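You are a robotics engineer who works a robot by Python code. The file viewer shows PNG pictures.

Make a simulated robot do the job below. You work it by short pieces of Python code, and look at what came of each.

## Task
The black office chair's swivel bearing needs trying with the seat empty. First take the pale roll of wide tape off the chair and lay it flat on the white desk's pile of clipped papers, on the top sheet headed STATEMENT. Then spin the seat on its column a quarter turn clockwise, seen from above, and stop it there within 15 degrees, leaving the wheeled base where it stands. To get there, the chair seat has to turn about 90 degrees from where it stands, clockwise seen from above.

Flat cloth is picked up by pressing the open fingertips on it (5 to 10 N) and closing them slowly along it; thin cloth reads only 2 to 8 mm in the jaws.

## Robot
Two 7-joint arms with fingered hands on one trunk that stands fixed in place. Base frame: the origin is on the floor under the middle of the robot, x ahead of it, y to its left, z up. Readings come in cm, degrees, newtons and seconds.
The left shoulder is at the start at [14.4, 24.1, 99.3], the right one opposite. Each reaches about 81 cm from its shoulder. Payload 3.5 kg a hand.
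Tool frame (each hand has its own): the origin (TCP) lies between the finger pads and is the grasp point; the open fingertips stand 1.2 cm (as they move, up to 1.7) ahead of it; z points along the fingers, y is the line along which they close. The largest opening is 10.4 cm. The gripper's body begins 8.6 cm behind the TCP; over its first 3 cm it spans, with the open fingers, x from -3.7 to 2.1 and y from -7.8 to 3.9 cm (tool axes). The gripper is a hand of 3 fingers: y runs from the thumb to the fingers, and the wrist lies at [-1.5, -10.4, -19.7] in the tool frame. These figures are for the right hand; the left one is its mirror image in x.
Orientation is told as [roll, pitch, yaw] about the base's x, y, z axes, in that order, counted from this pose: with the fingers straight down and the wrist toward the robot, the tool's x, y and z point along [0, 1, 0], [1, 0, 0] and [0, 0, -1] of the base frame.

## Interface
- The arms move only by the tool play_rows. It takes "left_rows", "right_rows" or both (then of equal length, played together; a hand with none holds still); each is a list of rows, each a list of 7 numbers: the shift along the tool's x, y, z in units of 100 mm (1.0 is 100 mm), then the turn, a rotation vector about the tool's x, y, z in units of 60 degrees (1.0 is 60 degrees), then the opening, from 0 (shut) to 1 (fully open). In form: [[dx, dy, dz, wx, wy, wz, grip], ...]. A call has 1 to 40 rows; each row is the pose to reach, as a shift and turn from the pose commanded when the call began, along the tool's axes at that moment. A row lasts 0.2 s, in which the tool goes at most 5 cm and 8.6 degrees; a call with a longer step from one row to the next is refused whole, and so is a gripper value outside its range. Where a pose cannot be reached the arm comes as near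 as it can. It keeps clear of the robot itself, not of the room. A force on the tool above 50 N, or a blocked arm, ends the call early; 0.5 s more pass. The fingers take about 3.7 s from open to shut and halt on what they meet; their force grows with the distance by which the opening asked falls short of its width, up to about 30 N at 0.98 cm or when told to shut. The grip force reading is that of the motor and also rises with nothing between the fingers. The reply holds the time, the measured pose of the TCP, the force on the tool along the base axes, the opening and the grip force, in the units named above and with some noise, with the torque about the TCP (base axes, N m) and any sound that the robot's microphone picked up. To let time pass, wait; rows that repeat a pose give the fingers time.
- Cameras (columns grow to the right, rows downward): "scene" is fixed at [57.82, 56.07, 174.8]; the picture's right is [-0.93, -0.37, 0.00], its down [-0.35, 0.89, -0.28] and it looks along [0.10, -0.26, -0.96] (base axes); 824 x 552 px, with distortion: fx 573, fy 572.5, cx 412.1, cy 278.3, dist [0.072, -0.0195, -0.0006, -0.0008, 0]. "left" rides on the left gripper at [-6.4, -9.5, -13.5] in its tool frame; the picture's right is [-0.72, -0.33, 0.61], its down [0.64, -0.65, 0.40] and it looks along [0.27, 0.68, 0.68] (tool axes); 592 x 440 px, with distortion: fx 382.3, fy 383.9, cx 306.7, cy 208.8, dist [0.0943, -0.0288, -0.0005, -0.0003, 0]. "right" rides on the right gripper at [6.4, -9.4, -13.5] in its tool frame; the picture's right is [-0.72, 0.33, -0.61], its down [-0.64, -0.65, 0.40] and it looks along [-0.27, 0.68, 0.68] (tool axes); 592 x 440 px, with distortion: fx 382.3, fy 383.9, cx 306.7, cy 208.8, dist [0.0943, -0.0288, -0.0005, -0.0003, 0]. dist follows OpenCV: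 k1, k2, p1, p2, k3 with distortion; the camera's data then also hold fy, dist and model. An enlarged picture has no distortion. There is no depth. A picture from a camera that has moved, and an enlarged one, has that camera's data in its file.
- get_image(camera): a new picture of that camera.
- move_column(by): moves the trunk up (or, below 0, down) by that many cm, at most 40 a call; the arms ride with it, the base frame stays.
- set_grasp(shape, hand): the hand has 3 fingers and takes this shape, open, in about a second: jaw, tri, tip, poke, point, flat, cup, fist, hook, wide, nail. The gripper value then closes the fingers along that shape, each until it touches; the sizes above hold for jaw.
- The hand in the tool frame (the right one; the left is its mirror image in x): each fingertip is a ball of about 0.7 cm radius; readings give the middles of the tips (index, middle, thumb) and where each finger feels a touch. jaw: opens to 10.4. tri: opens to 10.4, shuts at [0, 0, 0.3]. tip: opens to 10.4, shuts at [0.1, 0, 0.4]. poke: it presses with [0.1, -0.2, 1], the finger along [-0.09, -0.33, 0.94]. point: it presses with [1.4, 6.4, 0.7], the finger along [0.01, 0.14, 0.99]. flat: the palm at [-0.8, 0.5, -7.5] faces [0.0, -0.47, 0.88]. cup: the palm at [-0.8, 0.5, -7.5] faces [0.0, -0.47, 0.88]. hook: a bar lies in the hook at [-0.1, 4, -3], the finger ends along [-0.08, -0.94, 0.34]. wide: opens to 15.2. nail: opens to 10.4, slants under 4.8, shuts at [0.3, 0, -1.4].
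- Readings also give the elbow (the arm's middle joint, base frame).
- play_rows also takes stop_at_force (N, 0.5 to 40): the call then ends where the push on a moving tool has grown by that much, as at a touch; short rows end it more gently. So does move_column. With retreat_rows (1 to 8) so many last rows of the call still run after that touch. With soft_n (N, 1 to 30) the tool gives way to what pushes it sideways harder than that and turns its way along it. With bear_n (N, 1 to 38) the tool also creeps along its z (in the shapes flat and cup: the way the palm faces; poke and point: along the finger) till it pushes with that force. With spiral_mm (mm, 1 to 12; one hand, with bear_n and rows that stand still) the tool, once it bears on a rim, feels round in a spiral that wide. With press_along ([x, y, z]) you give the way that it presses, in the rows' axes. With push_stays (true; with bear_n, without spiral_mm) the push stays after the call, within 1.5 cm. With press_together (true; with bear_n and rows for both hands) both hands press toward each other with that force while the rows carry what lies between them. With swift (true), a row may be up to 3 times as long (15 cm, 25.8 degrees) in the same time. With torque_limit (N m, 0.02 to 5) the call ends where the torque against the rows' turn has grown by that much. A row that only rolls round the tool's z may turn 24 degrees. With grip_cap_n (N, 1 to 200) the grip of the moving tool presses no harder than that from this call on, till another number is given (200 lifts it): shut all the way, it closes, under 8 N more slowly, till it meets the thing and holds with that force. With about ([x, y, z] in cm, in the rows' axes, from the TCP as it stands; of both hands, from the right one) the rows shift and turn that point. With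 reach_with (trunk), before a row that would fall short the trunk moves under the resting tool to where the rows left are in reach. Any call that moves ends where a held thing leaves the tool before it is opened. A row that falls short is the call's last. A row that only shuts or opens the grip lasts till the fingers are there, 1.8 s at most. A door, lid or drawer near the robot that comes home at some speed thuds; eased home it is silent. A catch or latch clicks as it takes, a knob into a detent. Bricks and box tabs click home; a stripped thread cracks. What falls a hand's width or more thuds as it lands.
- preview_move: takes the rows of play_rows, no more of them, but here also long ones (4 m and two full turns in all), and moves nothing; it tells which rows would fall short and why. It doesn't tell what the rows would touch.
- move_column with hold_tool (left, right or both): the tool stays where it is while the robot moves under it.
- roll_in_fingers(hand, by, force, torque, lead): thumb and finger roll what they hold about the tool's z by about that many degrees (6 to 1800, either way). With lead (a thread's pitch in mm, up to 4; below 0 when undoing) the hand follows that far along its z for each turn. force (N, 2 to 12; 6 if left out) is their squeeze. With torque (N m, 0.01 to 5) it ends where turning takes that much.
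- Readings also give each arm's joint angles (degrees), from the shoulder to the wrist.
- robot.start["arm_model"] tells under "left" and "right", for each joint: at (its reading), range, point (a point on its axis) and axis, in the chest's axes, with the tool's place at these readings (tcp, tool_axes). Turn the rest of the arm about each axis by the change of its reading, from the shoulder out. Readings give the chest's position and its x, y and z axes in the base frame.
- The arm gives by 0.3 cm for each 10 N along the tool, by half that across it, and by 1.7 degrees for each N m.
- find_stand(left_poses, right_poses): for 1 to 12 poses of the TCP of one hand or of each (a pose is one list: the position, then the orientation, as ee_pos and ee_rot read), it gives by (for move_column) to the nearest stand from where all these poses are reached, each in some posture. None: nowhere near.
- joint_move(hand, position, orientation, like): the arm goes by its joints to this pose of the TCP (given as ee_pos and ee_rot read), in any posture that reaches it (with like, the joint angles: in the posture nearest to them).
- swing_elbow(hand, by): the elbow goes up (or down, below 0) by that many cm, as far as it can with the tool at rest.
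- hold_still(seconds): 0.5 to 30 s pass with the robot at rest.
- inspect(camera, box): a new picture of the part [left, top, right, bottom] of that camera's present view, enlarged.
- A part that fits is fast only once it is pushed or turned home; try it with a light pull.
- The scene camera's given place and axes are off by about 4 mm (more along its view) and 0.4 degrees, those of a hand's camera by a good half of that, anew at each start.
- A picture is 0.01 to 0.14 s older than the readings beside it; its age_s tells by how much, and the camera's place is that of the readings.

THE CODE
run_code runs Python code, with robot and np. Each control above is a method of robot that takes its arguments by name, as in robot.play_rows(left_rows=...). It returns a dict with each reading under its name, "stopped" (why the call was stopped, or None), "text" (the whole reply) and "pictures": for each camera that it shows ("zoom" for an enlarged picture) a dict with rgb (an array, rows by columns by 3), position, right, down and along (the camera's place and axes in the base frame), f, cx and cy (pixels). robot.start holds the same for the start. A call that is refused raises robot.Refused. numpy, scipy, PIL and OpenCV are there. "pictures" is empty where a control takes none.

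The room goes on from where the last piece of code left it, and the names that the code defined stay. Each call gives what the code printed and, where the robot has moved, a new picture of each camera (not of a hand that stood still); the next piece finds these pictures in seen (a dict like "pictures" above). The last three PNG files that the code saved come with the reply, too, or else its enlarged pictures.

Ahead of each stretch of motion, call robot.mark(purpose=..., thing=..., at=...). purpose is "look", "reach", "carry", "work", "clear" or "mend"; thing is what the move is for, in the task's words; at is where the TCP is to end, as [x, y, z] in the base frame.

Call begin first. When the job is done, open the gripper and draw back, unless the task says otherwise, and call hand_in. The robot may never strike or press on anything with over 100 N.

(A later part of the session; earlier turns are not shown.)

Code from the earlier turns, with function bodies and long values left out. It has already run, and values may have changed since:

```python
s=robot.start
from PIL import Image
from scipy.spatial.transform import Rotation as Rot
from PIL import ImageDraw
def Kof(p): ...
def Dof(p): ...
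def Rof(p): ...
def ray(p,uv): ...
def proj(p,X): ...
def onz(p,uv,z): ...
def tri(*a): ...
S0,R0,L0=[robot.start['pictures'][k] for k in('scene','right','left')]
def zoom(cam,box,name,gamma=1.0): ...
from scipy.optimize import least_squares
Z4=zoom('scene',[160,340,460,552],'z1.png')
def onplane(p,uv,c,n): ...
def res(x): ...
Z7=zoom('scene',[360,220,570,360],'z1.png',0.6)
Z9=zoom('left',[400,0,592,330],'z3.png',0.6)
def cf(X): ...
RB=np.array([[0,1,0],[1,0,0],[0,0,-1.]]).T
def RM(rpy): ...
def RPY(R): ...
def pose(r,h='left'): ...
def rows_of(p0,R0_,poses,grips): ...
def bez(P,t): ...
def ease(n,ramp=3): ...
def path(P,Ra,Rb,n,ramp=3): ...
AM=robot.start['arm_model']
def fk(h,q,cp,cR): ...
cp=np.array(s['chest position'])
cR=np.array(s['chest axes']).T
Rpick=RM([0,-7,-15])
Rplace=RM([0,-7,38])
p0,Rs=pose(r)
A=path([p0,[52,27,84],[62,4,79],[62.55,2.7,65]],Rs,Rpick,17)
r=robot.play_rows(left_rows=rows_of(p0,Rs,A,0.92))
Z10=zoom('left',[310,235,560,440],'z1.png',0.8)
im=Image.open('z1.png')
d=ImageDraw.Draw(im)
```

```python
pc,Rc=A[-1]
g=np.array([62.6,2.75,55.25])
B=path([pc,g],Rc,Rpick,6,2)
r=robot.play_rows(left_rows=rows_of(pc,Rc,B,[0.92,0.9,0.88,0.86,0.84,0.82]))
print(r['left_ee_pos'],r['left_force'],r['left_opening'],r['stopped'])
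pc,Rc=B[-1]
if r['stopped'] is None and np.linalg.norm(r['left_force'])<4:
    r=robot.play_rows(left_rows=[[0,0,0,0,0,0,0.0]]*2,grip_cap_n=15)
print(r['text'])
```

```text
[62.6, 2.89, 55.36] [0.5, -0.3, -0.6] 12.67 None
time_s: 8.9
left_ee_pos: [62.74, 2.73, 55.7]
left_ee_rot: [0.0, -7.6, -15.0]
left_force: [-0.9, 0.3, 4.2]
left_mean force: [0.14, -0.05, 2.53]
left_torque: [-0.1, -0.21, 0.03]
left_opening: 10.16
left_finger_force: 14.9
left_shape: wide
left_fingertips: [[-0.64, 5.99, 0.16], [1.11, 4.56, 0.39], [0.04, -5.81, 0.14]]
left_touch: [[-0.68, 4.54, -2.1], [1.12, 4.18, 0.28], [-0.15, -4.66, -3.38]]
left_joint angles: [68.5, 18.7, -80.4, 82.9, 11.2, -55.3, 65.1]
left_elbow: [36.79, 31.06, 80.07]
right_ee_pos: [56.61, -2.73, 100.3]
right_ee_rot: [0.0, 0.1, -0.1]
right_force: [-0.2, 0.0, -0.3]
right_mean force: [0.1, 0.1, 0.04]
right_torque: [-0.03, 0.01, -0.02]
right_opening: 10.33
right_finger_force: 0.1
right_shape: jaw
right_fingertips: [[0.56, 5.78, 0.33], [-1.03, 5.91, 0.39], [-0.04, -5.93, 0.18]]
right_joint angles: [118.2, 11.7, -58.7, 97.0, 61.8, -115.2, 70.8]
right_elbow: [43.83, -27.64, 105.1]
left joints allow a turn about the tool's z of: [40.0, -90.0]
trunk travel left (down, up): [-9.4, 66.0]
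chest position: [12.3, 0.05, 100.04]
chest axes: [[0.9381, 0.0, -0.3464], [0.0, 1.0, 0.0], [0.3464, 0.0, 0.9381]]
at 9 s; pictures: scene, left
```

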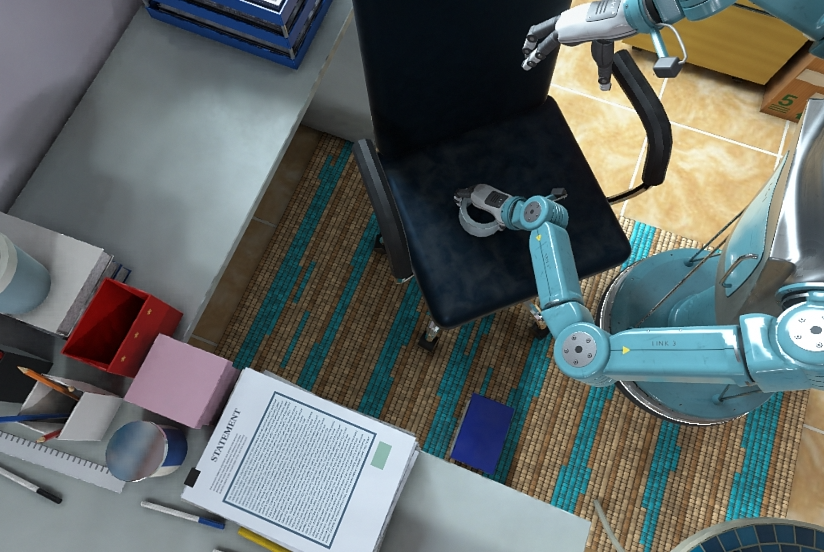

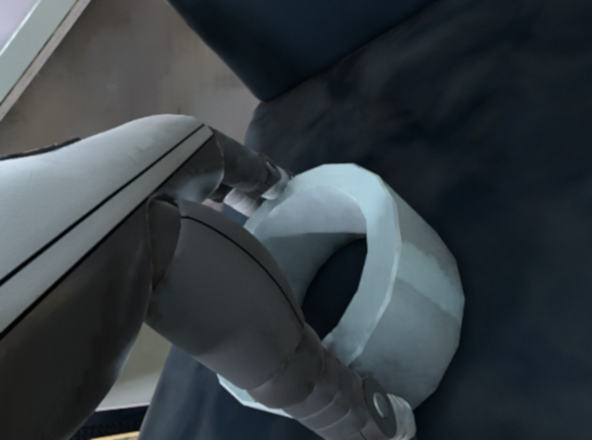

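```python
Z11=zoom('left',[190,130,490,440],'z1.png',0.7)
im=Image.open('z1.png');d=ImageDraw.Draw(im)
for rad,z in((5.05,57.7),(3.85,57.7),(5.05,52.8)):
    P=proj(Z11,[[62.6+rad*np.cos(a),2.7+rad*np.sin(a),z] for a in np.linspace(0,6.283,40)])
    for q in P: d.ellipse([q[0]-1,q[1]-1,q[0]+1,q[1]+1],fill='red')
pm,Rm=pose(r)
for t in r['left_fingertips']:
    q=proj(Z11,pm+Rm@np.array(t))[0]; d.ellipse([q[0]-3,q[1]-3,q[0]+3,q[1]+3],fill='lime'); print(pm+Rm@np.array(t))
for t in r['left_touch']:
    X=pm+Rm@np.array(t); print('touch',X,np.hypot(X[0]-62.6,X[1]-2.7))
im.save('z1.png')
Z12=zoom('left',[205,140,325,240],'z2.png',0.7)
Z13=zoom('scene',[440,170,540,250],'z3.png',0.8)
print(robot.get_image(camera='left')['text'])
```

```text
[68.33  0.57 56.33]
[67.44  2.62 55.92]
[57.21  4.25 54.79]
touch [66.64  0.98 58.38] 4.393076007884521
touch [67.07  2.73 55.98] 4.4678493746442065
touch [57.81  3.9  58.43] 4.93935374563887
taken
at 9 s; pictures: z1.png, z2.png, z3.png
```

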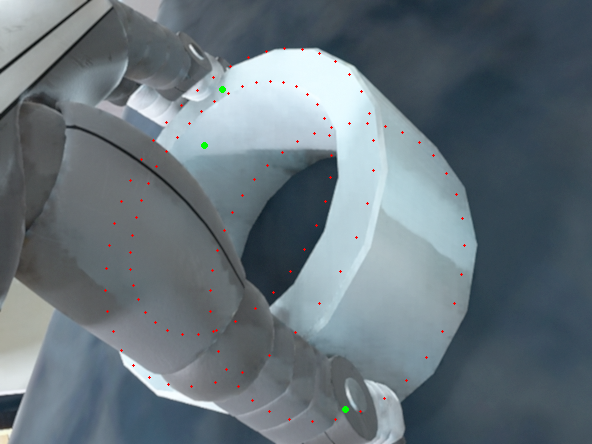

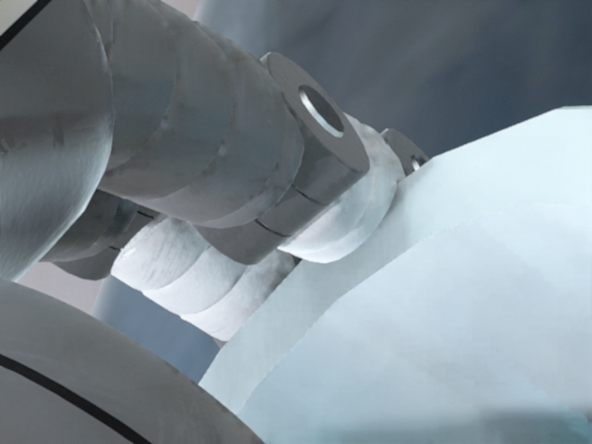

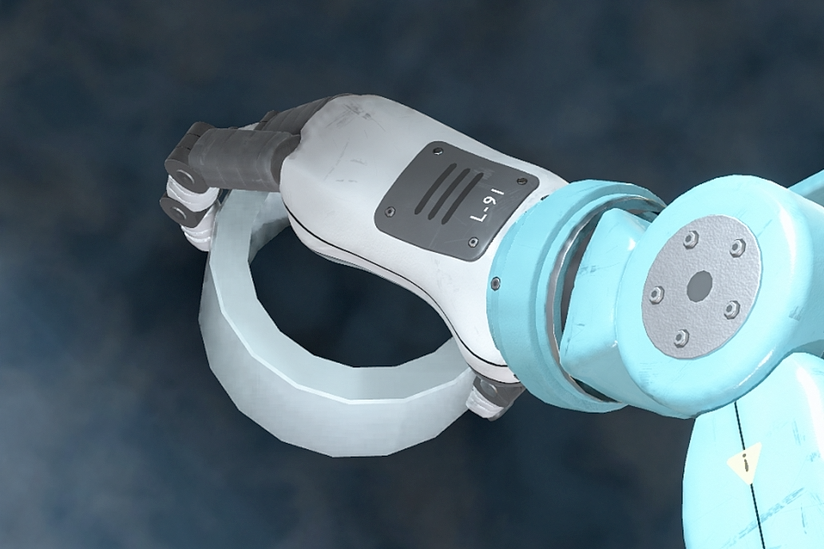

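```python
robot.mark(purpose='carry',thing='pale roll of wide tape',at=[70.5,64,82.3])
B=path([pc,pc+[0,0.3,5]],Rc,Rc,5,2)
r=robot.play_rows(left_rows=rows_of(pc,Rc,B,0))
pc,Rc=B[-1]
def show(r,h='left'):
    for k,v in r.items():
        if (k.startswith(h) or k in('stopped','time_s') or not (k.startswith('left') or k.startswith('right') or k in('text','pictures'))): print(k,':',v)
show(r)
```

```text
stopped : None
time_s : 10.3
left_ee_pos : [62.66, 3.08, 60.35]
left_ee_rot : [0.1, -7.1, -15.0]
left_force : [0.1, 0.2, -0.9]
left_torque : [0.01, -0.03, 0.0]
left_opening : 10.11
left_finger_force : 15.0
left_shape : wide
left_fingertips : [[-0.64, 5.99, 0.16], [1.11, 4.56, 0.39], [0.04, -5.81, 0.14]]
left_touch : [[-0.76, 4.55, -2.04], [1.17, 4.2, 0.38], [-0.24, -4.51, -3.39]]
left_joint angles : [72.7, 21.4, -79.3, 90.9, 16.6, -62.0, 63.4]
left_elbow : [37.64, 32.4, 82.26]
left joints allow a turn about the tool's z of : [40.0, -110.0]
trunk travel left (down, up) : [-9.4, 66.0]
chest position : [12.35, 0.05, 100.01]
chest axes : [[0.9378, 0.0, -0.3472], [0.0, 1.0, 0.0], [0.3472, 0.0, 0.9378]]
at 10 s; pictures: scene, left
```

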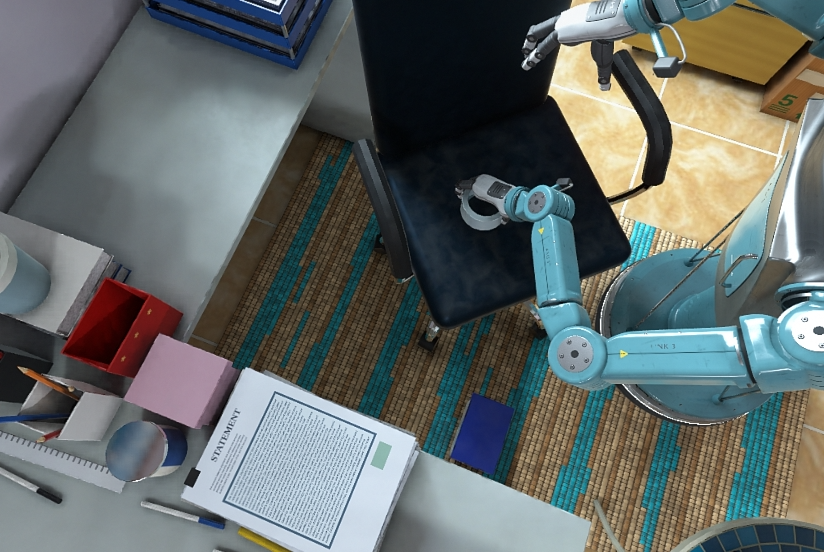

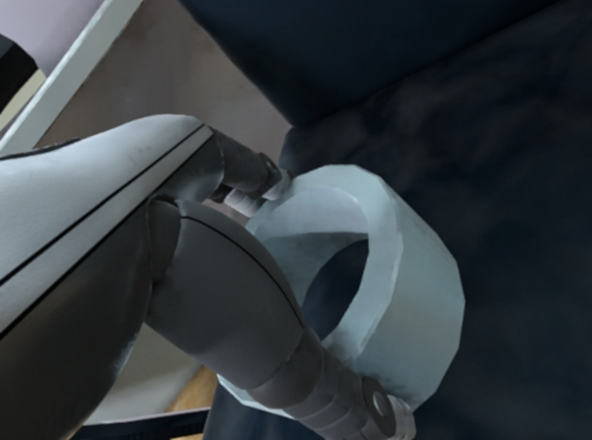

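```python
C=path([pc,[61,7,80],[58,30,92],[68,58,92],[70.8,64,87.5]],Rc,Rplace,25,4)
print(np.array([p for p,_ in C])[::2])
rows=rows_of(pc,Rc,C,0)
pv=robot.preview_move(left_rows=rows)['text'];print(pv)
if 'every row is in reach' in pv:
    r=robot.play_rows(left_rows=rows); pc,Rc=C[-1]; show(r)
```

```text
[[62.55  3.18 60.85]
 [62.22  4.29 64.54]
 [61.67  7.43 70.48]
 [61.29 12.01 75.78]
 [61.21 17.52 80.13]
 [61.49 23.63 83.58]
 [62.13 30.11 86.22]
 [63.13 36.8  88.12]
 [64.47 43.59 89.35]
 [66.15 50.39 89.88]
 [68.17 57.11 89.59]
 [70.05 62.26 88.42]
 [70.8  64.   87.5 ]]
every row is in reach
left fingertips at the last pose, as now bent (base frame): [[75.9, 67.2, 88.1], [73.8, 67.7, 87.8], [66.3, 60.5, 86.8]]
stopped : None
time_s : 15.7
left_ee_pos : [70.69, 64.02, 87.7]
left_ee_rot : [0.0, -6.8, 38.0]
left_force : [0.8, -0.2, -1.4]
left_torque : [0.02, 0.03, 0.01]
left_opening : 8.66
left_finger_force : 14.7
left_shape : wide
left_fingertips : [[-0.59, 5.68, 0.31], [1.13, 4.53, 0.5], [-0.18, -5.72, 0.12]]
left_touch : [[-0.64, 4.63, -2.0], [1.12, 4.21, 0.52], [-0.14, -4.57, -3.48]]
left_joint angles : [104.5, 51.0, -50.7, 37.9, 45.0, -65.8, 19.7]
left_elbow : [34.97, 45.96, 99.0]
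left joints allow a turn about the tool's z of : [20.0, -30.0]
trunk travel left (down, up) : [-9.4, 66.0]
chest position : [12.36, 0.05, 100.01]
chest axes : [[0.9378, 0.0, -0.3473], [0.0, 1.0, 0.0], [0.3473, 0.0, 0.9378]]
at 16 s; pictures: scene, left
```

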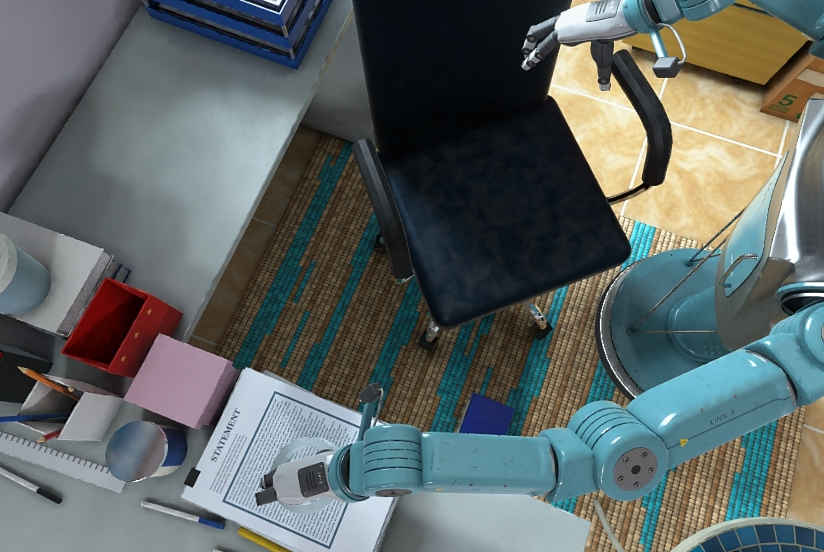

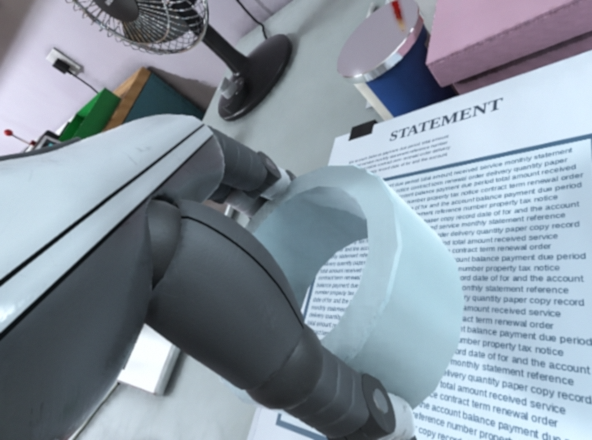

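```python
L2=seen['left'];S2=seen['scene']
print(tri((Z4,(80,403)),(L2,(335,136))),tri((Z4,(110,379)),(L2,(350,139))),tri((Z4,(128,338)),(L2,(371,133))))
ZB0=zoom('scene',[360,220,570,360],'base0.png',0.6)
ZC0=zoom('scene',[330,0,700,370],'chair0.png',0.5)
D=[(np.array([70.8,64,z]),Rc) for z in (87,86.5,86,85.5,85,84.5,84,83.6,83.3,83.0,82.7,82.4,82.1,81.8,81.5,81.2,80.9)]
r=robot.play_rows(left_rows=rows_of(pc,Rc,D,0),stop_at_force=2.5); show(r)
```

```text
(array([88.78, 75.01, 79.3 ]), [0.5781445580628475, 0.5781445580628496]) (array([87.84, 73.12, 79.14]), [0.649007997139577, 0.6490079971396049]) (array([87.81, 70.69, 79.17]), [0.5387926775814171, 0.5387926775814446])
stopped : stopped in row 15 (left hand): the force on the tool changed by as much as was asked; the commanded pose now lies on the row's line, as far along as the tool got
time_s : 19.2
left_ee_pos : [71.04, 63.88, 82.3]
left_ee_rot : [-0.1, -7.1, 38.0]
left_force : [0.8, -0.3, 0.2]
left_torque : [0.03, -0.07, 0.0]
left_opening : 8.94
left_finger_force : 14.3
left_shape : wide
left_fingertips : [[-0.57, 5.77, 0.34], [1.14, 4.65, 0.55], [-0.01, -5.73, 0.06]]
left_touch : [[-0.75, 4.62, -2.02], [1.1, 4.16, 0.42], [-0.17, -4.52, -3.33]]
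left_joint angles : [96.3, 52.1, -49.4, 40.4, 45.4, -60.5, 23.0]
left_elbow : [34.6, 46.33, 96.18]
left joints allow a turn about the tool's z of : [20.0, -30.0]
trunk travel left (down, up) : [-9.4, 66.0]
chest position : [12.34, 0.05, 100.01]
chest axes : [[0.9378, 0.0, -0.347], [0.0, 1.0, 0.0], [0.347, 0.0, 0.9378]]
stopped in row 15 (left hand) : the force on the tool changed by as much as was asked; the commanded pose now lies on the row's line, as far along as the tool got
at 19 s; pictures: scene, left, base0.png, chair0.png
```

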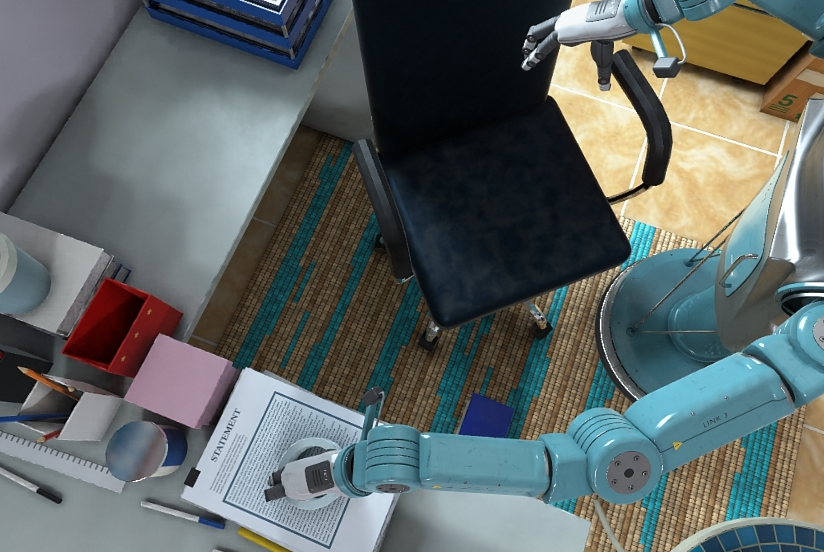

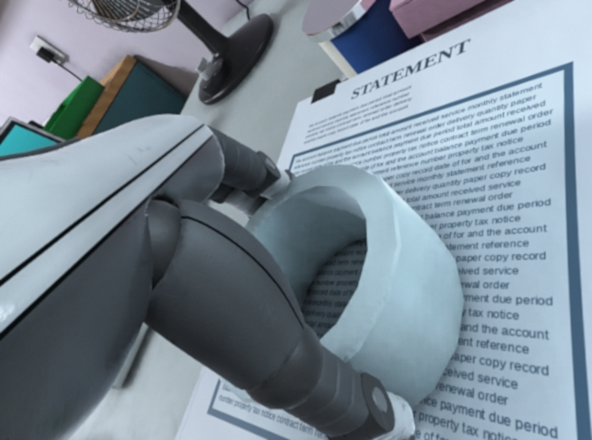

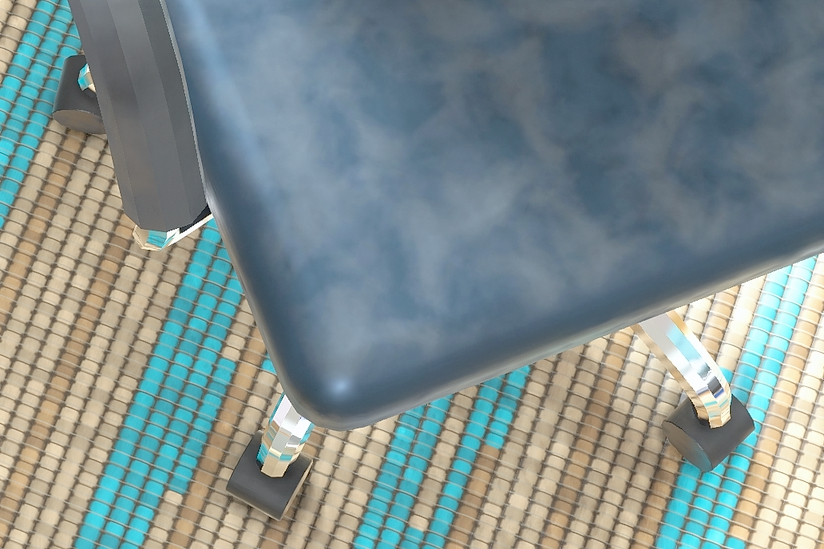

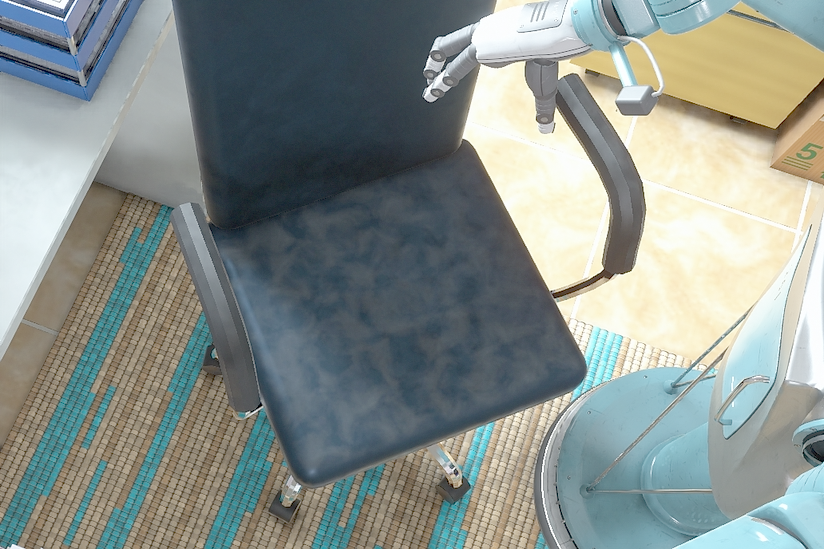

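```python
ZA=zoom('scene',[570,35,720,215],'z1.png',0.55)
ZAr=zoom('scene',[320,125,470,300],'z2.png',0.55)
ZR=zoom('right',[0,20,250,230],'z3.png',0.6)
cs=np.array([onz(ZB0,uv,6.5) for uv in((272,462),(94,82),(709,412))])
def rc(x): return np.concatenate([cs[i,:2]-x[:2]-x[2]*np.array([np.cos(x[3]+k*2*np.pi/5),np.sin(x[3]+k*2*np.pi/5)]) for i,k in((0,0),(1,-1),(2,1))])
f=least_squares(rc,[60,-3,28,1.4]);print(cs,f.x,f.fun)
print('legs',onz(ZB0,(655,322),14),onz(ZB0,(710,390),11),onz(ZB0,(297,408),12))
```

```text
[[64.67 25.08  6.5 ]
 [88.84  1.74  6.5 ]
 [35.09  9.25  6.5 ]] [60.74 -3.23 28.55  1.43] [-0.01  0.03 -0.01 -0.02  0.02 -0.01]
legs [41.88  6.36 14.  ] [36.14  8.88 11.  ] [64.18 21.65 12.  ]
at 19 s; pictures: z1.png, z2.png, z3.png
```

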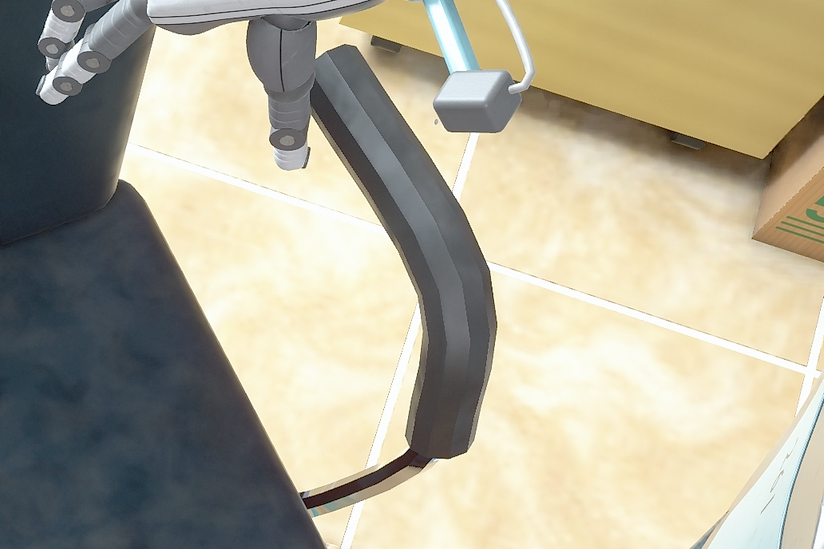

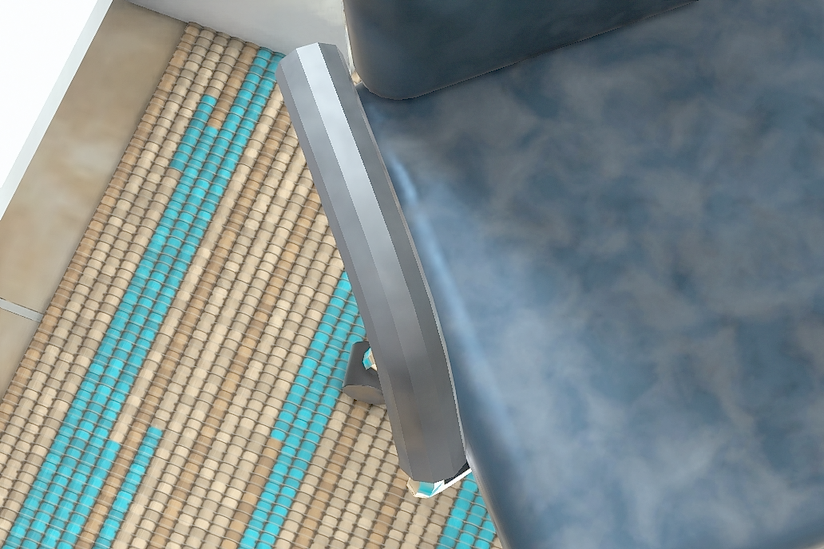

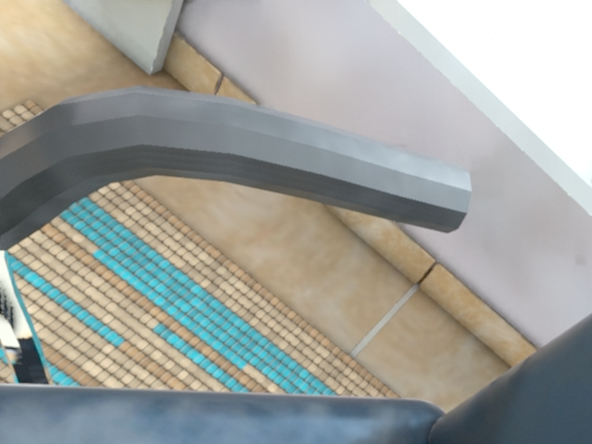

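```python
def shifted(p,d):
    q=dict(p);q['position']=np.array(p['position'])+d;return q
db=np.array([0.6,-0.25,0])
ZA_,ZAr_,ZC0_=[shifted(p,db) for p in(ZA,ZAr,ZC0)]
cl_L=[(333,58),(381,135),(424,212),(454,283),(460,340),(453,395),(440,445)]
cl_Rs=[(307,56),(337,130),(364,200),(392,275),(412,345),(424,405),(433,462)]
cl_Rr=[(459,200),(350,170),(245,145),(150,131),(80,146),(25,182)]
cl_Rl=[(403,10),(385,75),(378,130),(385,175),(393,207)]
def dseg(P,q):
    best=1e9;sg=1
    for a,b in zip(P[:-1],P[1:]):
        t=np.clip((q-a)@(b-a)/((b-a)@(b-a)),0,1);e=q-a-t*(b-a);dd=np.linalg.norm(e)
        if dd<best: best=dd;sg=np.sign((b-a)[0]*e[1]-(b-a)[1]*e[0])
    return best*sg
def prof(x):
    th,off,w=x;u=np.array([np.cos(th),np.sin(th),0]);v=np.array([np.sin(th),-np.cos(th),0]);c=np.array([61.4,-3.55,0])+v*off
    out=[]
    for p,pts,sg in((ZA_,cl_L,-1),(ZR,cl_Rr,1),(Z9,cl_Rl,1)):
        X=np.array([onplane(p,uv,c+v*w*sg,v) for uv in pts]);out.append(np.c_[(X-c)@u,X[:,2]])
    return out,c,u,v,w
def rs(x):
    (a,b,e),c,u,v,w=prof(x)
    r_=[dseg(a,q) for q in b[1:]]+[dseg(a,q) for q in e[:-1]]+list(a[0]-b[0])+list(a[-1]-e[-1])
    P=proj(ZAr_,[c+v*w+u*q[0]+[0,0,q[1]] for q in a])
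    r_+=[dseg(P,np.array(q))/14 for q in cl_Rs[1:-1]]+list((P[0]-cl_Rs[0])/14)+list((P[-1]-cl_Rs[-1])/14)
    return r_
f=least_squares(rs,[np.radians(133),0,27.5]);print(np.degrees(f.x[0]),f.x[1:],f.fun)
(a,b,e),c_,u,v,w=prof(f.x);print(a,b,e,c_)
print('width scene R',np.hypot(70,0)*np.cos(np.radians(20))*np.linalg.norm(np.array([80,17,75])-S0['position'])/ZAr['f'], 'R0 view',72*((np.array([82,13,75])-ZR['position'])@ZR['along'])/ZR['f'])
for z in (49,51):
  E=[onz(ZC0_,uv,z) for uv in((350,474),(560,394),(480,160),(575,338))]
  print(np.degrees(np.arctan2(*(E[0]-E[1])[[1,0]])),np.degrees(np.arctan2(*(E[3]-E[2])[[1,0]])))
```

```text
132.12779705751996 [-0.91 27.67] [ 0.22  0.53  0.8   0.68  0.15 -1.23 -1.08 -0.42 -0.33 -0.48 -0.11  0.27
 -0.46 -0.01  0.03  0.05  0.29  0.6  -0.14 -0.35  0.82 -0.51]
[[-11.28  74.67]
 [ -4.61  75.12]
 [  1.5   75.1 ]
 [  6.43  74.22]
 [  9.36  71.83]
 [ 11.55  68.2 ]
 [ 13.28  64.03]] [[-10.81  74.78]
 [ -3.4   75.34]
 [  2.4   75.48]
 [  6.78  74.93]
 [  9.47  72.62]
 [ 11.38  68.77]] [[-7.43 73.7 ]
 [ 1.9  73.93]
 [ 7.98 72.41]
 [11.09 68.33]
 [13.01 64.49]] [60.72 -4.16  0.  ]
width scene R 3.9873724900599044 R0 view 4.141867516292542
42.586628494670606 133.13055301807924
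42.58662849467062 133.13055301807924
at 19 s; pictures: none, as the robot has not moved
```

```python
axis=np.array([61.1,-3.8,0]);TH=132.6
def Rz(a): return Rot.from_euler('z',a,degrees=True).as_matrix()
u=Rz(TH)@[1,0,0];v=Rz(TH-90)@[1,0,0]
def gripR(lean,pitch):
    R=RM([0,0,TH-90])
    R=Rot.from_rotvec(-v*lean,degrees=True).as_matrix()@R
    return Rot.from_rotvec(u*pitch,degrees=True).as_matrix()@R
G0=np.array([39.5,-22.0,75.0])
def arc(G,R,a,ax=None):
    ax=axis if ax is None else ax
    return ax+Rz(-a)@(G-ax),Rz(-a)@R
rng=np.array(AM['left']['range'])
def ik(p,R,q0,cp,cR,w=0.002):
    def e(q):
        pp,RR,_=fk('left',q,cp,cR)
        return np.r_[pp-p,Rot.from_matrix(RR@R.T).as_rotvec()*30,w*(q-q0)]
    f=least_squares(e,np.clip(q0,rng[:,0]+1.1,rng[:,1]-1.1),bounds=(rng[:,0]+1,rng[:,1]-1),max_nfev=40)
    return f.x,np.linalg.norm(f.fun[:6])
for lean,pit in((0,0),(20,0),(20,8),(30,8)):
    Rg=gripR(lean,pit);print(lean,pit,RPY(Rg),'wrist lean u',(Rg@[1.5,-10.4,-19.7])@u)
    q=np.array([60,10,-77,90,20,-60,60.])
    for a in (0,15,30,45,60,75,90):
        p,R=arc(G0,Rg,a);cpu=np.array([0,0,115.5]);q,e_=ik(p,R,q,cpu,np.eye(3));pts=fk('left',q,cpu,np.eye(3))[2]
        print('  ',a,p,np.round(q),round(e_,2),'elbow',np.round(pts[3]),'wrist',np.round(pts[5]))
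    print(robot.find_stand(left_poses=[[*arc(G0,Rg,a)[0],*RPY(arc(G0,Rg,a)[1])] for a in (0,15,30,45,60,75,90)])['text'])
```

```text
0 0 [ 0.   0.  42.6] wrist lean u 1.4999999999999984
   0 [ 39.5 -22.   75. ] [ 54. -22. -90.  61.  24. -98. 124.] 8.84 elbow [ 24.  10. 100.] wrist [ 29. -17.  96.]
   15 [ 35.53 -15.79  75.  ] [  49.  -22.  -90.   65.   15. -102.  112.] 1.39 elbow [22. 10. 98.] wrist [ 25. -18.  95.]
   30 [33.29 -8.76 75.  ] [  50.   -6.  -95.   91.   15. -103.  107.] 0.0 elbow [25. 18. 96.] wrist [ 23. -10.  95.]
   45 [32.96 -1.4  75.  ] [  55.   13. -100.  111.   15.  -94.   99.] 0.0 elbow [26. 28. 98.] wrist [23.  1. 95.]
   60 [34.54  5.81 75.  ] [  61.   32. -104.  120.   15.  -74.   87.] 0.0 elbow [ 25.  38. 102.] wrist [25. 10. 95.]
   75 [37.93 12.35 75.  ] [  69.   46. -109.  117.   22.  -48.   68.] 0.0 elbow [ 23.  44. 106.] wrist [30. 19. 95.]
   90 [42.9 17.8 75. ] [  92.   43. -136.  103.   37.  -14.   55.] 0.0 elbow [ 26.  43. 114.] wrist [37. 27. 95.]
by: None
20 0 [-20.    0.   42.6] wrist lean u 8.147335754694534
   0 [ 39.5 -22.   75. ] [ 47. -22. -90.  63.   7. -91. 135.] 4.62 elbow [22. 10. 97.] wrist [ 26. -17.  93.]
   15 [ 35.53 -15.79  75.  ] [ 48. -13. -95.  80.   8. -94. 129.] 0.0 elbow [23. 14. 96.] wrist [ 22. -13.  93.]
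   30 [33.29 -8.76 75.  ] [  51.    6. -100.  104.    8.  -89.  124.] 0.0 elbow [25. 24. 96.] wrist [21. -3. 93.]
   45 [32.96 -1.4  75.  ] [  57.   25. -105.  118.    8.  -72.  115.] 0.0 elbow [26. 34. 99.] wrist [23.  7. 93.]
   60 [34.54  5.81 75.  ] [  67.   41. -112.  119.   12.  -46.  102.] 0.0 elbow [ 24.  42. 105.] wrist [27. 17. 93.]
   75 [37.93 12.35 75.  ] [  86.   44. -132.  108.   19.  -14.   93.] 0.0 elbow [ 25.  44. 112.] wrist [33. 25. 93.]
   90 [42.9 17.8 75. ] [  94.   36. -146.   86.   12.   19.   97.] 0.0 elbow [ 27.  41. 115.] wrist [42. 31. 93.]
by: None
20 8 [-20.    8.   42.6] wrist lean u 8.147335754694534
   0 [ 39.5 -22.   75. ] [ 51. -22. -90.  61.  17. -87. 136.] 3.35 elbow [23. 10. 98.] wrist [ 28. -17.  95.]
   15 [ 35.53 -15.79  75.  ] [ 52. -11. -95.  81.  18. -90. 131.] 0.0 elbow [25. 16. 97.] wrist [ 25. -12.  94.]
   30 [33.29 -8.76 75.  ] [ 55.   7. -99. 104.  19. -84. 124.] 0.0 elbow [27. 25. 98.] wrist [24. -3. 94.]
   45 [32.96 -1.4  75.  ] [  60.   25. -103.  115.   20.  -68.  112.] 0.0 elbow [ 26.  34. 101.] wrist [25.  7. 94.]
   60 [34.54  5.81 75.  ] [  69.   39. -110.  116.   29.  -45.   93.] 0.0 elbow [ 25.  41. 106.] wrist [29. 16. 94.]
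   75 [37.93 12.35 75.  ] [  90.   39. -134.  105.   54.  -15.   67.] 0.0 elbow [ 27.  42. 114.] wrist [36. 23. 94.]
   90 [42.9 17.8 75. ] [  79.   44. -114.   84.  119.  -32.  -21.] 0.01 elbow [ 25.  43. 110.] wrist [44. 29. 94.]
by: None
30 8 [-30.    8.   42.6] wrist lean u 11.149038105676656
   0 [ 39.5 -22.   75. ] [ 46. -22. -90.  61.   7. -84. 143.] 1.64 elbow [21. 10. 97.] wrist [ 26. -17.  93.]
   15 [ 35.53 -15.79  75.  ] [ 47.  -6. -95.  87.   8. -85. 137.] 0.0 elbow [24. 18. 95.] wrist [ 23. -10.  93.]
   30 [33.29 -8.76 75.  ] [ 51.  13. -99. 107.  10. -76. 130.] 0.0 elbow [25. 28. 96.] wrist [23.  0. 93.]
   45 [32.96 -1.4  75.  ] [  58.   31. -104.  116.   14.  -57.  119.] 0.0 elbow [ 25.  37. 100.] wrist [25. 10. 93.]
   60 [34.54  5.81 75.  ] [  72.   42. -117.  113.   25.  -30.  103.] 0.0 elbow [ 25.  42. 107.] wrist [30. 19. 93.]
   75 [37.93 12.35 75.  ] [  65.   50. -101.   99.   88.  -26.   21.] 0.01 elbow [ 21.  45. 106.] wrist [37. 26. 93.]
   90 [42.9 17.8 75. ] [ 59.  44. -85.  74. 114. -51. -25.] 0.0 elbow [ 23.  43. 104.] wrist [46. 31. 93.]
by: None
at 19 s; pictures: scene
```

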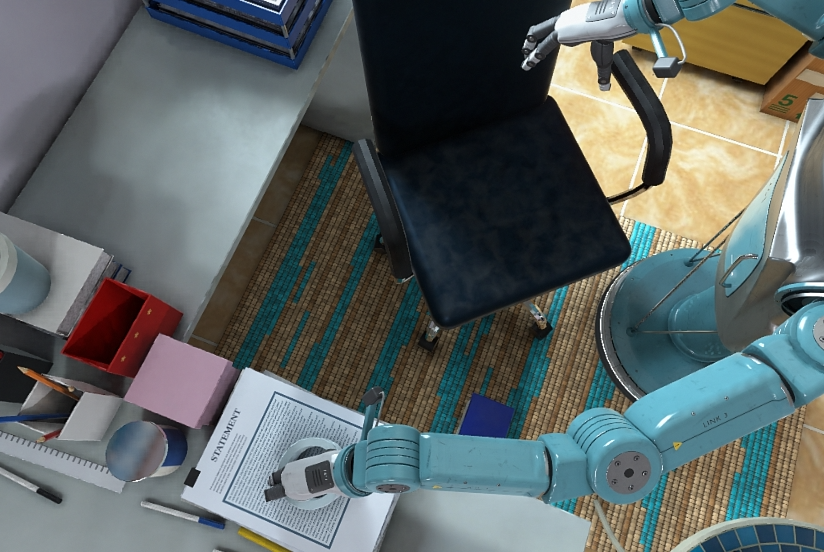

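```python
def ik(p,R,q0,cp,cR,w=0.002):
    def e(q):
        pp,RR,_=fk('left',q,cp,cR)
        return np.r_[pp-p,Rot.from_matrix(RR@R.T).as_rotvec()*30,w*(q-q0)]
    f=least_squares(e,np.clip(q0,rng[:,0]+1.1,rng[:,1]-1.1),bounds=(rng[:,0]+1,rng[:,1]-1),max_nfev=80)
    return f.x,np.linalg.norm(f.fun[:6])
def fs(P): return robot.find_stand(left_poses=[[*map(float,p),*map(float,RPY(R))] for p,R in P])['text']
print(fs([(np.array([62.55,2.7,55.5]),Rpick)]),fs([(np.array([70.8,64,82.3]),Rplace)]))
for uu,zz,lean,pit in((4,74.7,25,15),(7.5,73.3,25,15),(7.5,73.3,35,20),(10,70.8,35,20)):
    G=c_+u*uu-v*27.67+[0,0,zz]
    Rg=gripR(lean,pit);print(uu,lean,pit,RPY(Rg))
    q=np.array([60,-5,-77,70,20,-80,120.])
    for a in (0,15,30,45,60,75,90):
        p,R=arc(G,Rg,a);cpu=np.array([0,0,113.5]);q,e_=ik(p,R,q,cpu,np.eye(3));pts=fk('left',q,cpu,np.eye(3))[2]
        print('  ',a,p,np.round(q),round(e_,2),'elbow',np.round(pts[3]),'wrist',np.round(pts[5]),fs([(p,R)]) if a in(0,30,90) else '')
```

```text
by: 0.0 by: None
4 25 15 [-25.   15.   42.6]
   0 [ 37.65 -19.95  74.7 ] [ 47. -20. -84.  67.  14. -90. 138.] 0.0 elbow [22. 11. 95.] wrist [ 27. -17.  94.] by: 10.0
   15 [ 34.27 -13.33  74.7 ] [ 47.  -1. -88.  95.  17. -90. 131.] 0.0 elbow [24. 21. 93.] wrist [25. -7. 94.] 
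   30 [32.72 -6.06 74.7 ] [ 50.  17. -90. 112.  21. -80. 119.] 0.0 elbow [25. 30. 94.] wrist [25.  2. 94.] by: 20.0
   45 [33.1   1.37 74.7 ] [ 55.  34. -92. 118.  31. -63. 102.] 0.0 elbow [24. 39. 98.] wrist [28. 11. 94.] 
   60 [35.39  8.44 74.7 ] [ 62.  46. -95. 113.  51. -45.  71.] 0.0 elbow [ 22.  44. 103.] wrist [33. 19. 94.] 
   75 [39.43 14.67 74.7 ] [ 61.  49. -88.  97.  84. -45.  22.] 0.0 elbow [ 21.  45. 103.] wrist [40. 26. 94.] 
   90 [44.95 19.65 74.7 ] [ 61.  41. -79.  71. 102. -61. -17.] 0.0 elbow [ 24.  42. 102.] wrist [48. 30. 94.] by: 0.0
7.5 25 15 [-25.   15.   42.6]
   0 [ 35.28 -17.37  73.3 ] [ 44. -14. -86.  77.  11. -93. 140.] 0.0 elbow [22. 14. 93.] wrist [ 25. -14.  93.] by: 0.0
   15 [ 32.65 -10.22  73.3 ] [ 45.   5. -90. 102.  15. -90. 132.] 0.0 elbow [24. 24. 92.] wrist [23. -4. 93.] 
   30 [31.95 -2.64 73.3 ] [ 49.  24. -92. 116.  19. -77. 120.] 0.0 elbow [24. 34. 95.] wrist [24.  6. 93.] by: 20.0
   45 [33.25  4.86 73.3 ] [ 56.  40. -95. 119.  30. -57. 101.] 0.0 elbow [22. 41. 99.] wrist [28. 15. 93.] 
   60 [36.44 11.78 73.3 ] [ 64.  50. -99. 110.  56. -39.  65.] 0.0 elbow [ 21.  45. 104.] wrist [34. 23. 93.] 
   75 [41.31 17.63 73.3 ] [ 61.  49. -88.  90.  91. -45.  11.] 0.0 elbow [ 21.  45. 103.] wrist [42. 29. 93.] 
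   90 [47.53 22.02 73.3 ] [ 62.  36. -79.  56. 106. -64. -28.] 0.0 elbow [ 25.  39. 102.] wrist [51. 33. 93.] by: 0.0
7.5 35 20 [-35.   20.   42.6]
   0 [ 35.28 -17.37  73.3 ] [ 39.  -9. -85.  84.   5. -87. 147.] 0.0 elbow [21. 17. 91.] wrist [ 23. -11.  91.] by: 10.0
   15 [ 32.65 -10.22  73.3 ] [ 41.  11. -88. 106.  10. -81. 138.] 0.0 elbow [22. 27. 91.] wrist [23. -1. 91.] 
   30 [31.95 -2.64 73.3 ] [ 46.  29. -91. 117.  18. -65. 125.] 0.0 elbow [22. 36. 94.] wrist [25.  9. 91.] by: 10.0
   45 [33.25  4.86 73.3 ] [ 56.  44. -96. 116.  36. -44. 102.] 0.0 elbow [ 21.  43. 100.] wrist [29. 18. 91.] 
   60 [36.44 11.78 73.3 ] [ 59.  51. -94. 103.  75. -35.  51.] 0.0 elbow [ 20.  46. 102.] wrist [36. 25. 91.] 
   75 [41.31 17.63 73.3 ] [ 56.  46. -81.  80. 103. -52.   4.] 0.0 elbow [ 21.  44. 101.] wrist [44. 31. 91.] 
   90 [47.53 22.02 73.3 ] [ 63.  26. -76.  35. 111. -76. -33.] 0.0 elbow [ 27.  35. 101.] wrist [54. 34. 91.] by: 0.0
10 35 20 [-35.   20.   42.6]
   0 [ 33.59 -15.53  70.8 ] [ 36.  -5. -87.  87.   2. -86. 149.] 0.0 elbow [20. 18. 89.] wrist [22. -9. 89.] by: 20.0
   15 [31.49 -8.01 70.8 ] [ 39.  15. -91. 107.   7. -78. 140.] 0.0 elbow [21. 29. 90.] wrist [22.  1. 89.] 
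   30 [31.41 -0.2  70.8 ] [ 45.  33. -94. 116.  15. -60. 127.] 0.0 elbow [21. 38. 95.] wrist [24. 11. 89.] by: 10.0
   45 [33.35  7.36 70.8 ] [  58.   46. -103.  112.   33.  -36.  104.] 0.0 elbow [ 21.  44. 101.] wrist [29. 20. 89.] 
   60 [37.19 14.16 70.8 ] [ 58.  51. -95.  97.  83. -32.  40.] 0.0 elbow [ 20.  46. 102.] wrist [37. 28. 89.] 
   75 [42.65 19.74 70.8 ] [ 55.  43. -81.  70. 108. -53.  -5.] 0.0 elbow [ 22.  43. 100.] wrist [45. 33. 89.] 
   90 [49.37 23.71 70.8 ] [ 63.  16. -72.  11. 109. -79. -46.] 1.43 elbow [ 29.  30. 101.] wrist [54. 35. 89.] by: 0.0
at 19 s; pictures: scene
```

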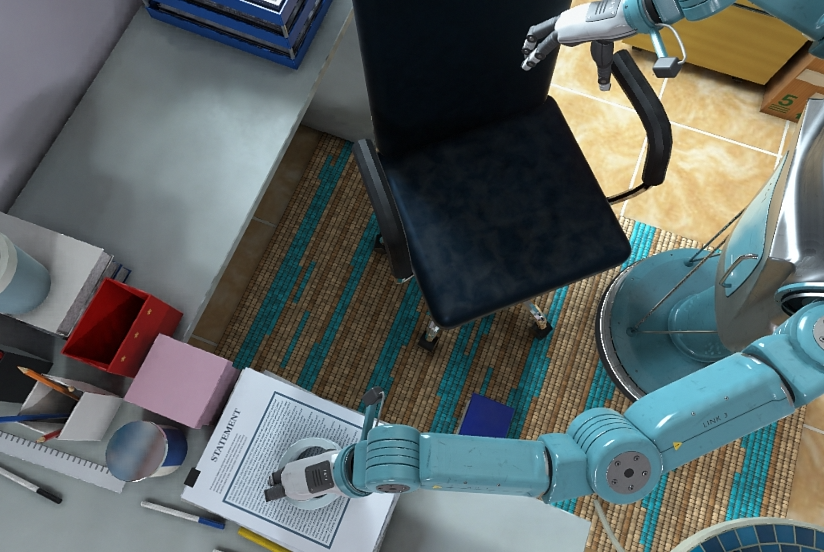

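```python
for uu,zz,lean,pit in((5,74.5,25,15),(6.5,74,25,15),(6.5,74,22,12),(7.5,73.3,25,15),(7.5,73.3,30,15),(7.5,73.3,25,20)):
    G=c_+u*uu-v*27.67+[0,0,zz];Rg=gripR(lean,pit)
    print(uu,lean,pit,fs([(G-Rg[:,2]*7,Rg)]+[arc(G,Rg,a) for a in(0,10,20,30,45,60,75,90)]))
print(robot.preview_move(left_rows=rows_of(*pose(r),[(np.array([70,63.3,89.]),Rplace),(np.array([55,40,89.]),RM([-12,4,40])),(np.array([40,10,86.]),gripR(25,15))],0.8))['text'])
```

```text
5 25 15 by: None
6.5 25 15 by: 20.0
6.5 22 12 by: None
7.5 25 15 by: 20.0
7.5 30 15 by: 20.0
7.5 25 20 by: 20.0
left hand would fall short: row 3 (row 3: joint 4 at its end (1 is at the shoulder); short by 15.8 cm and 9.0 degrees; the last pose is in reach with the trunk moved by 15.0 cm; with reach_with the robot looks for a place from which the rows are in reach)
left fingertips at the last pose, as now bent (base frame): [[44.4, 13.4, 84.5], [42.4, 13.6, 83.9], [35.7, 6.4, 87.4]]
at 19 s; pictures: scene
```

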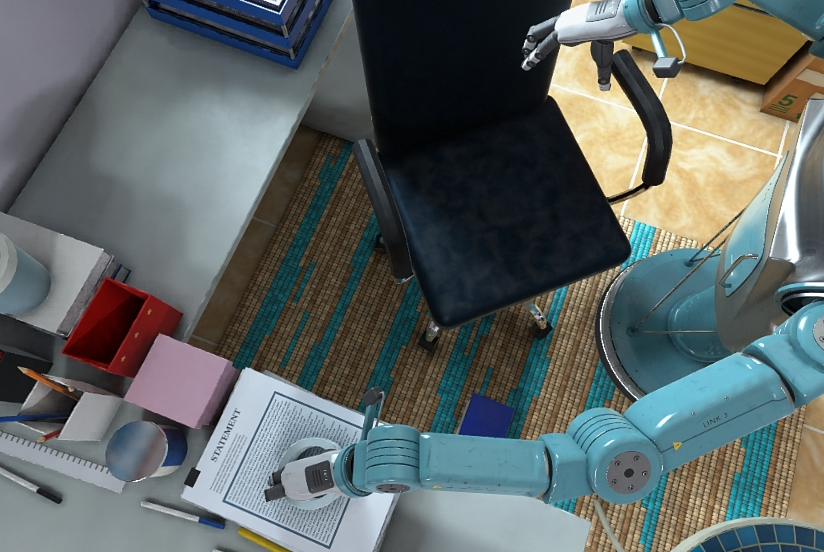

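```python
robot.mark(purpose='clear',thing='pale roll of wide tape',at=[55,38,89])
r=robot.play_rows(left_rows=[[0,0,0,0,0,0,0.88]])
print(r['left_opening'],r.get('left_touch'),r['left_fingertips'],r['left_force'],r['left_ee_pos'],r['stopped'])
if r['left_opening']>12.3 and not any(t for t in (r.get('left_touch') or [])):
    pc,Rc=pose(r)
    E=[(pc+[0,0,dz],Rc) for dz in (0.8,2.5,4.6)]
    p1=E[-1][0]
    E2=path([p1,p1+[-0.5,-0.5,4.5],[65,55,91],[55,38,89]],Rc,RM([-10,2,40]),11,2)
    E=E+E2
    r=robot.play_rows(left_rows=rows_of(pc,Rc,E,[0.88]*7+list(np.linspace(0.86,0.66,7)))); pc,Rc=E[-1]; show(r)
```

```text
13.44 None [[-0.66, 7.33, -0.77], [1.1, 7.4, -0.44], [0.02, -7.47, -0.71]] [0.4, 0.2, -0.1] [71.04, 63.87, 82.29] None
stopped : None
time_s : 24.4
left_ee_pos : [54.56, 38.04, 89.03]
left_ee_rot : [-10.1, 1.8, 39.9]
left_force : [0.6, 0.0, 0.0]
left_torque : [0.01, 0.0, -0.03]
left_opening : 9.68
left_finger_force : 0.2
left_shape : wide
left_fingertips : [[-0.62, 5.64, 0.43], [1.11, 5.71, 0.39], [0.0, -5.61, 0.23]]
left_joint angles : [86.9, 73.8, -43.9, 122.6, 62.1, -99.7, 80.9]
left_elbow : [24.4, 52.21, 97.28]
left joints allow a turn about the tool's z of : [220.0, -120.0]
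trunk travel left (down, up) : [-9.4, 66.0]
chest position : [12.35, 0.06, 99.98]
chest axes : [[0.9377, 0.0, -0.3473], [0.0, 1.0, -0.0001], [0.3473, 0.0001, 0.9377]]
at 24 s; pictures: scene, left
```

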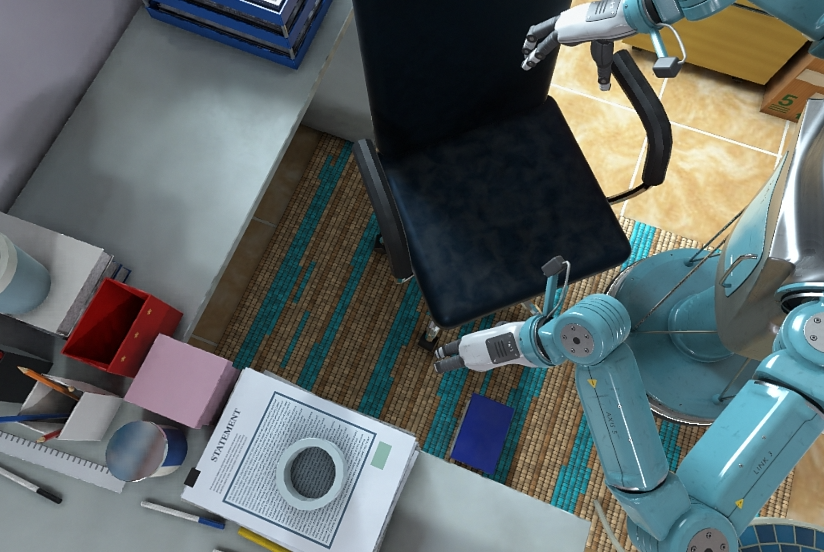

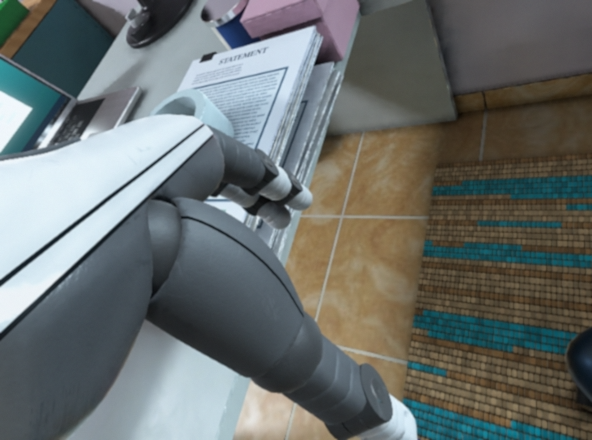

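```python
robot.mark(purpose='reach',thing="black office chair's seat, by its armrest",at=[35.3,-17.4,73.3])
r=robot.move_column(by=20,hold_tool='left');print(r['text'])
```

```text
time_s: 28.0
left_ee_pos: [54.74, 38.06, 88.83]
left_ee_rot: [-9.9, 2.1, 40.0]
left_force: [0.0, -0.5, -0.8]
left_torque: [0.02, 0.0, 0.03]
left_opening: 10.27
left_finger_force: 0.0
left_shape: wide
left_fingertips: [[-0.52, 5.57, 0.45], [1.11, 5.71, 0.39], [-0.04, -5.79, 0.21]]
left_joint angles: [59.7, 63.0, -63.0, 102.8, 38.8, -71.3, 86.6]
left_elbow: [19.96, 49.52, 111.09]
right_ee_pos: [56.66, -2.76, 120.11]
right_ee_rot: [0.1, 0.2, -0.1]
right_force: [-0.6, -0.6, -0.3]
right_torque: [-0.03, 0.01, 0.0]
right_opening: 10.36
right_finger_force: 0.1
right_shape: jaw
right_fingertips: [[0.56, 5.78, 0.33], [-1.03, 5.91, 0.39], [-0.04, -5.93, 0.18]]
right_joint angles: [98.0, 3.2, -48.0, 78.4, 42.3, -112.7, 50.8]
right_elbow: [37.15, -23.64, 122.12]
trunk travel left (down, up): [-29.4, 46.0]
chest position: [4.72, 0.05, 120.07]
chest axes: [[0.9913, 0.0, -0.1316], [0.0, 1.0, -0.0001], [0.1316, 0.0001, 0.9913]]
at 28 s; pictures: scene, right, left
```

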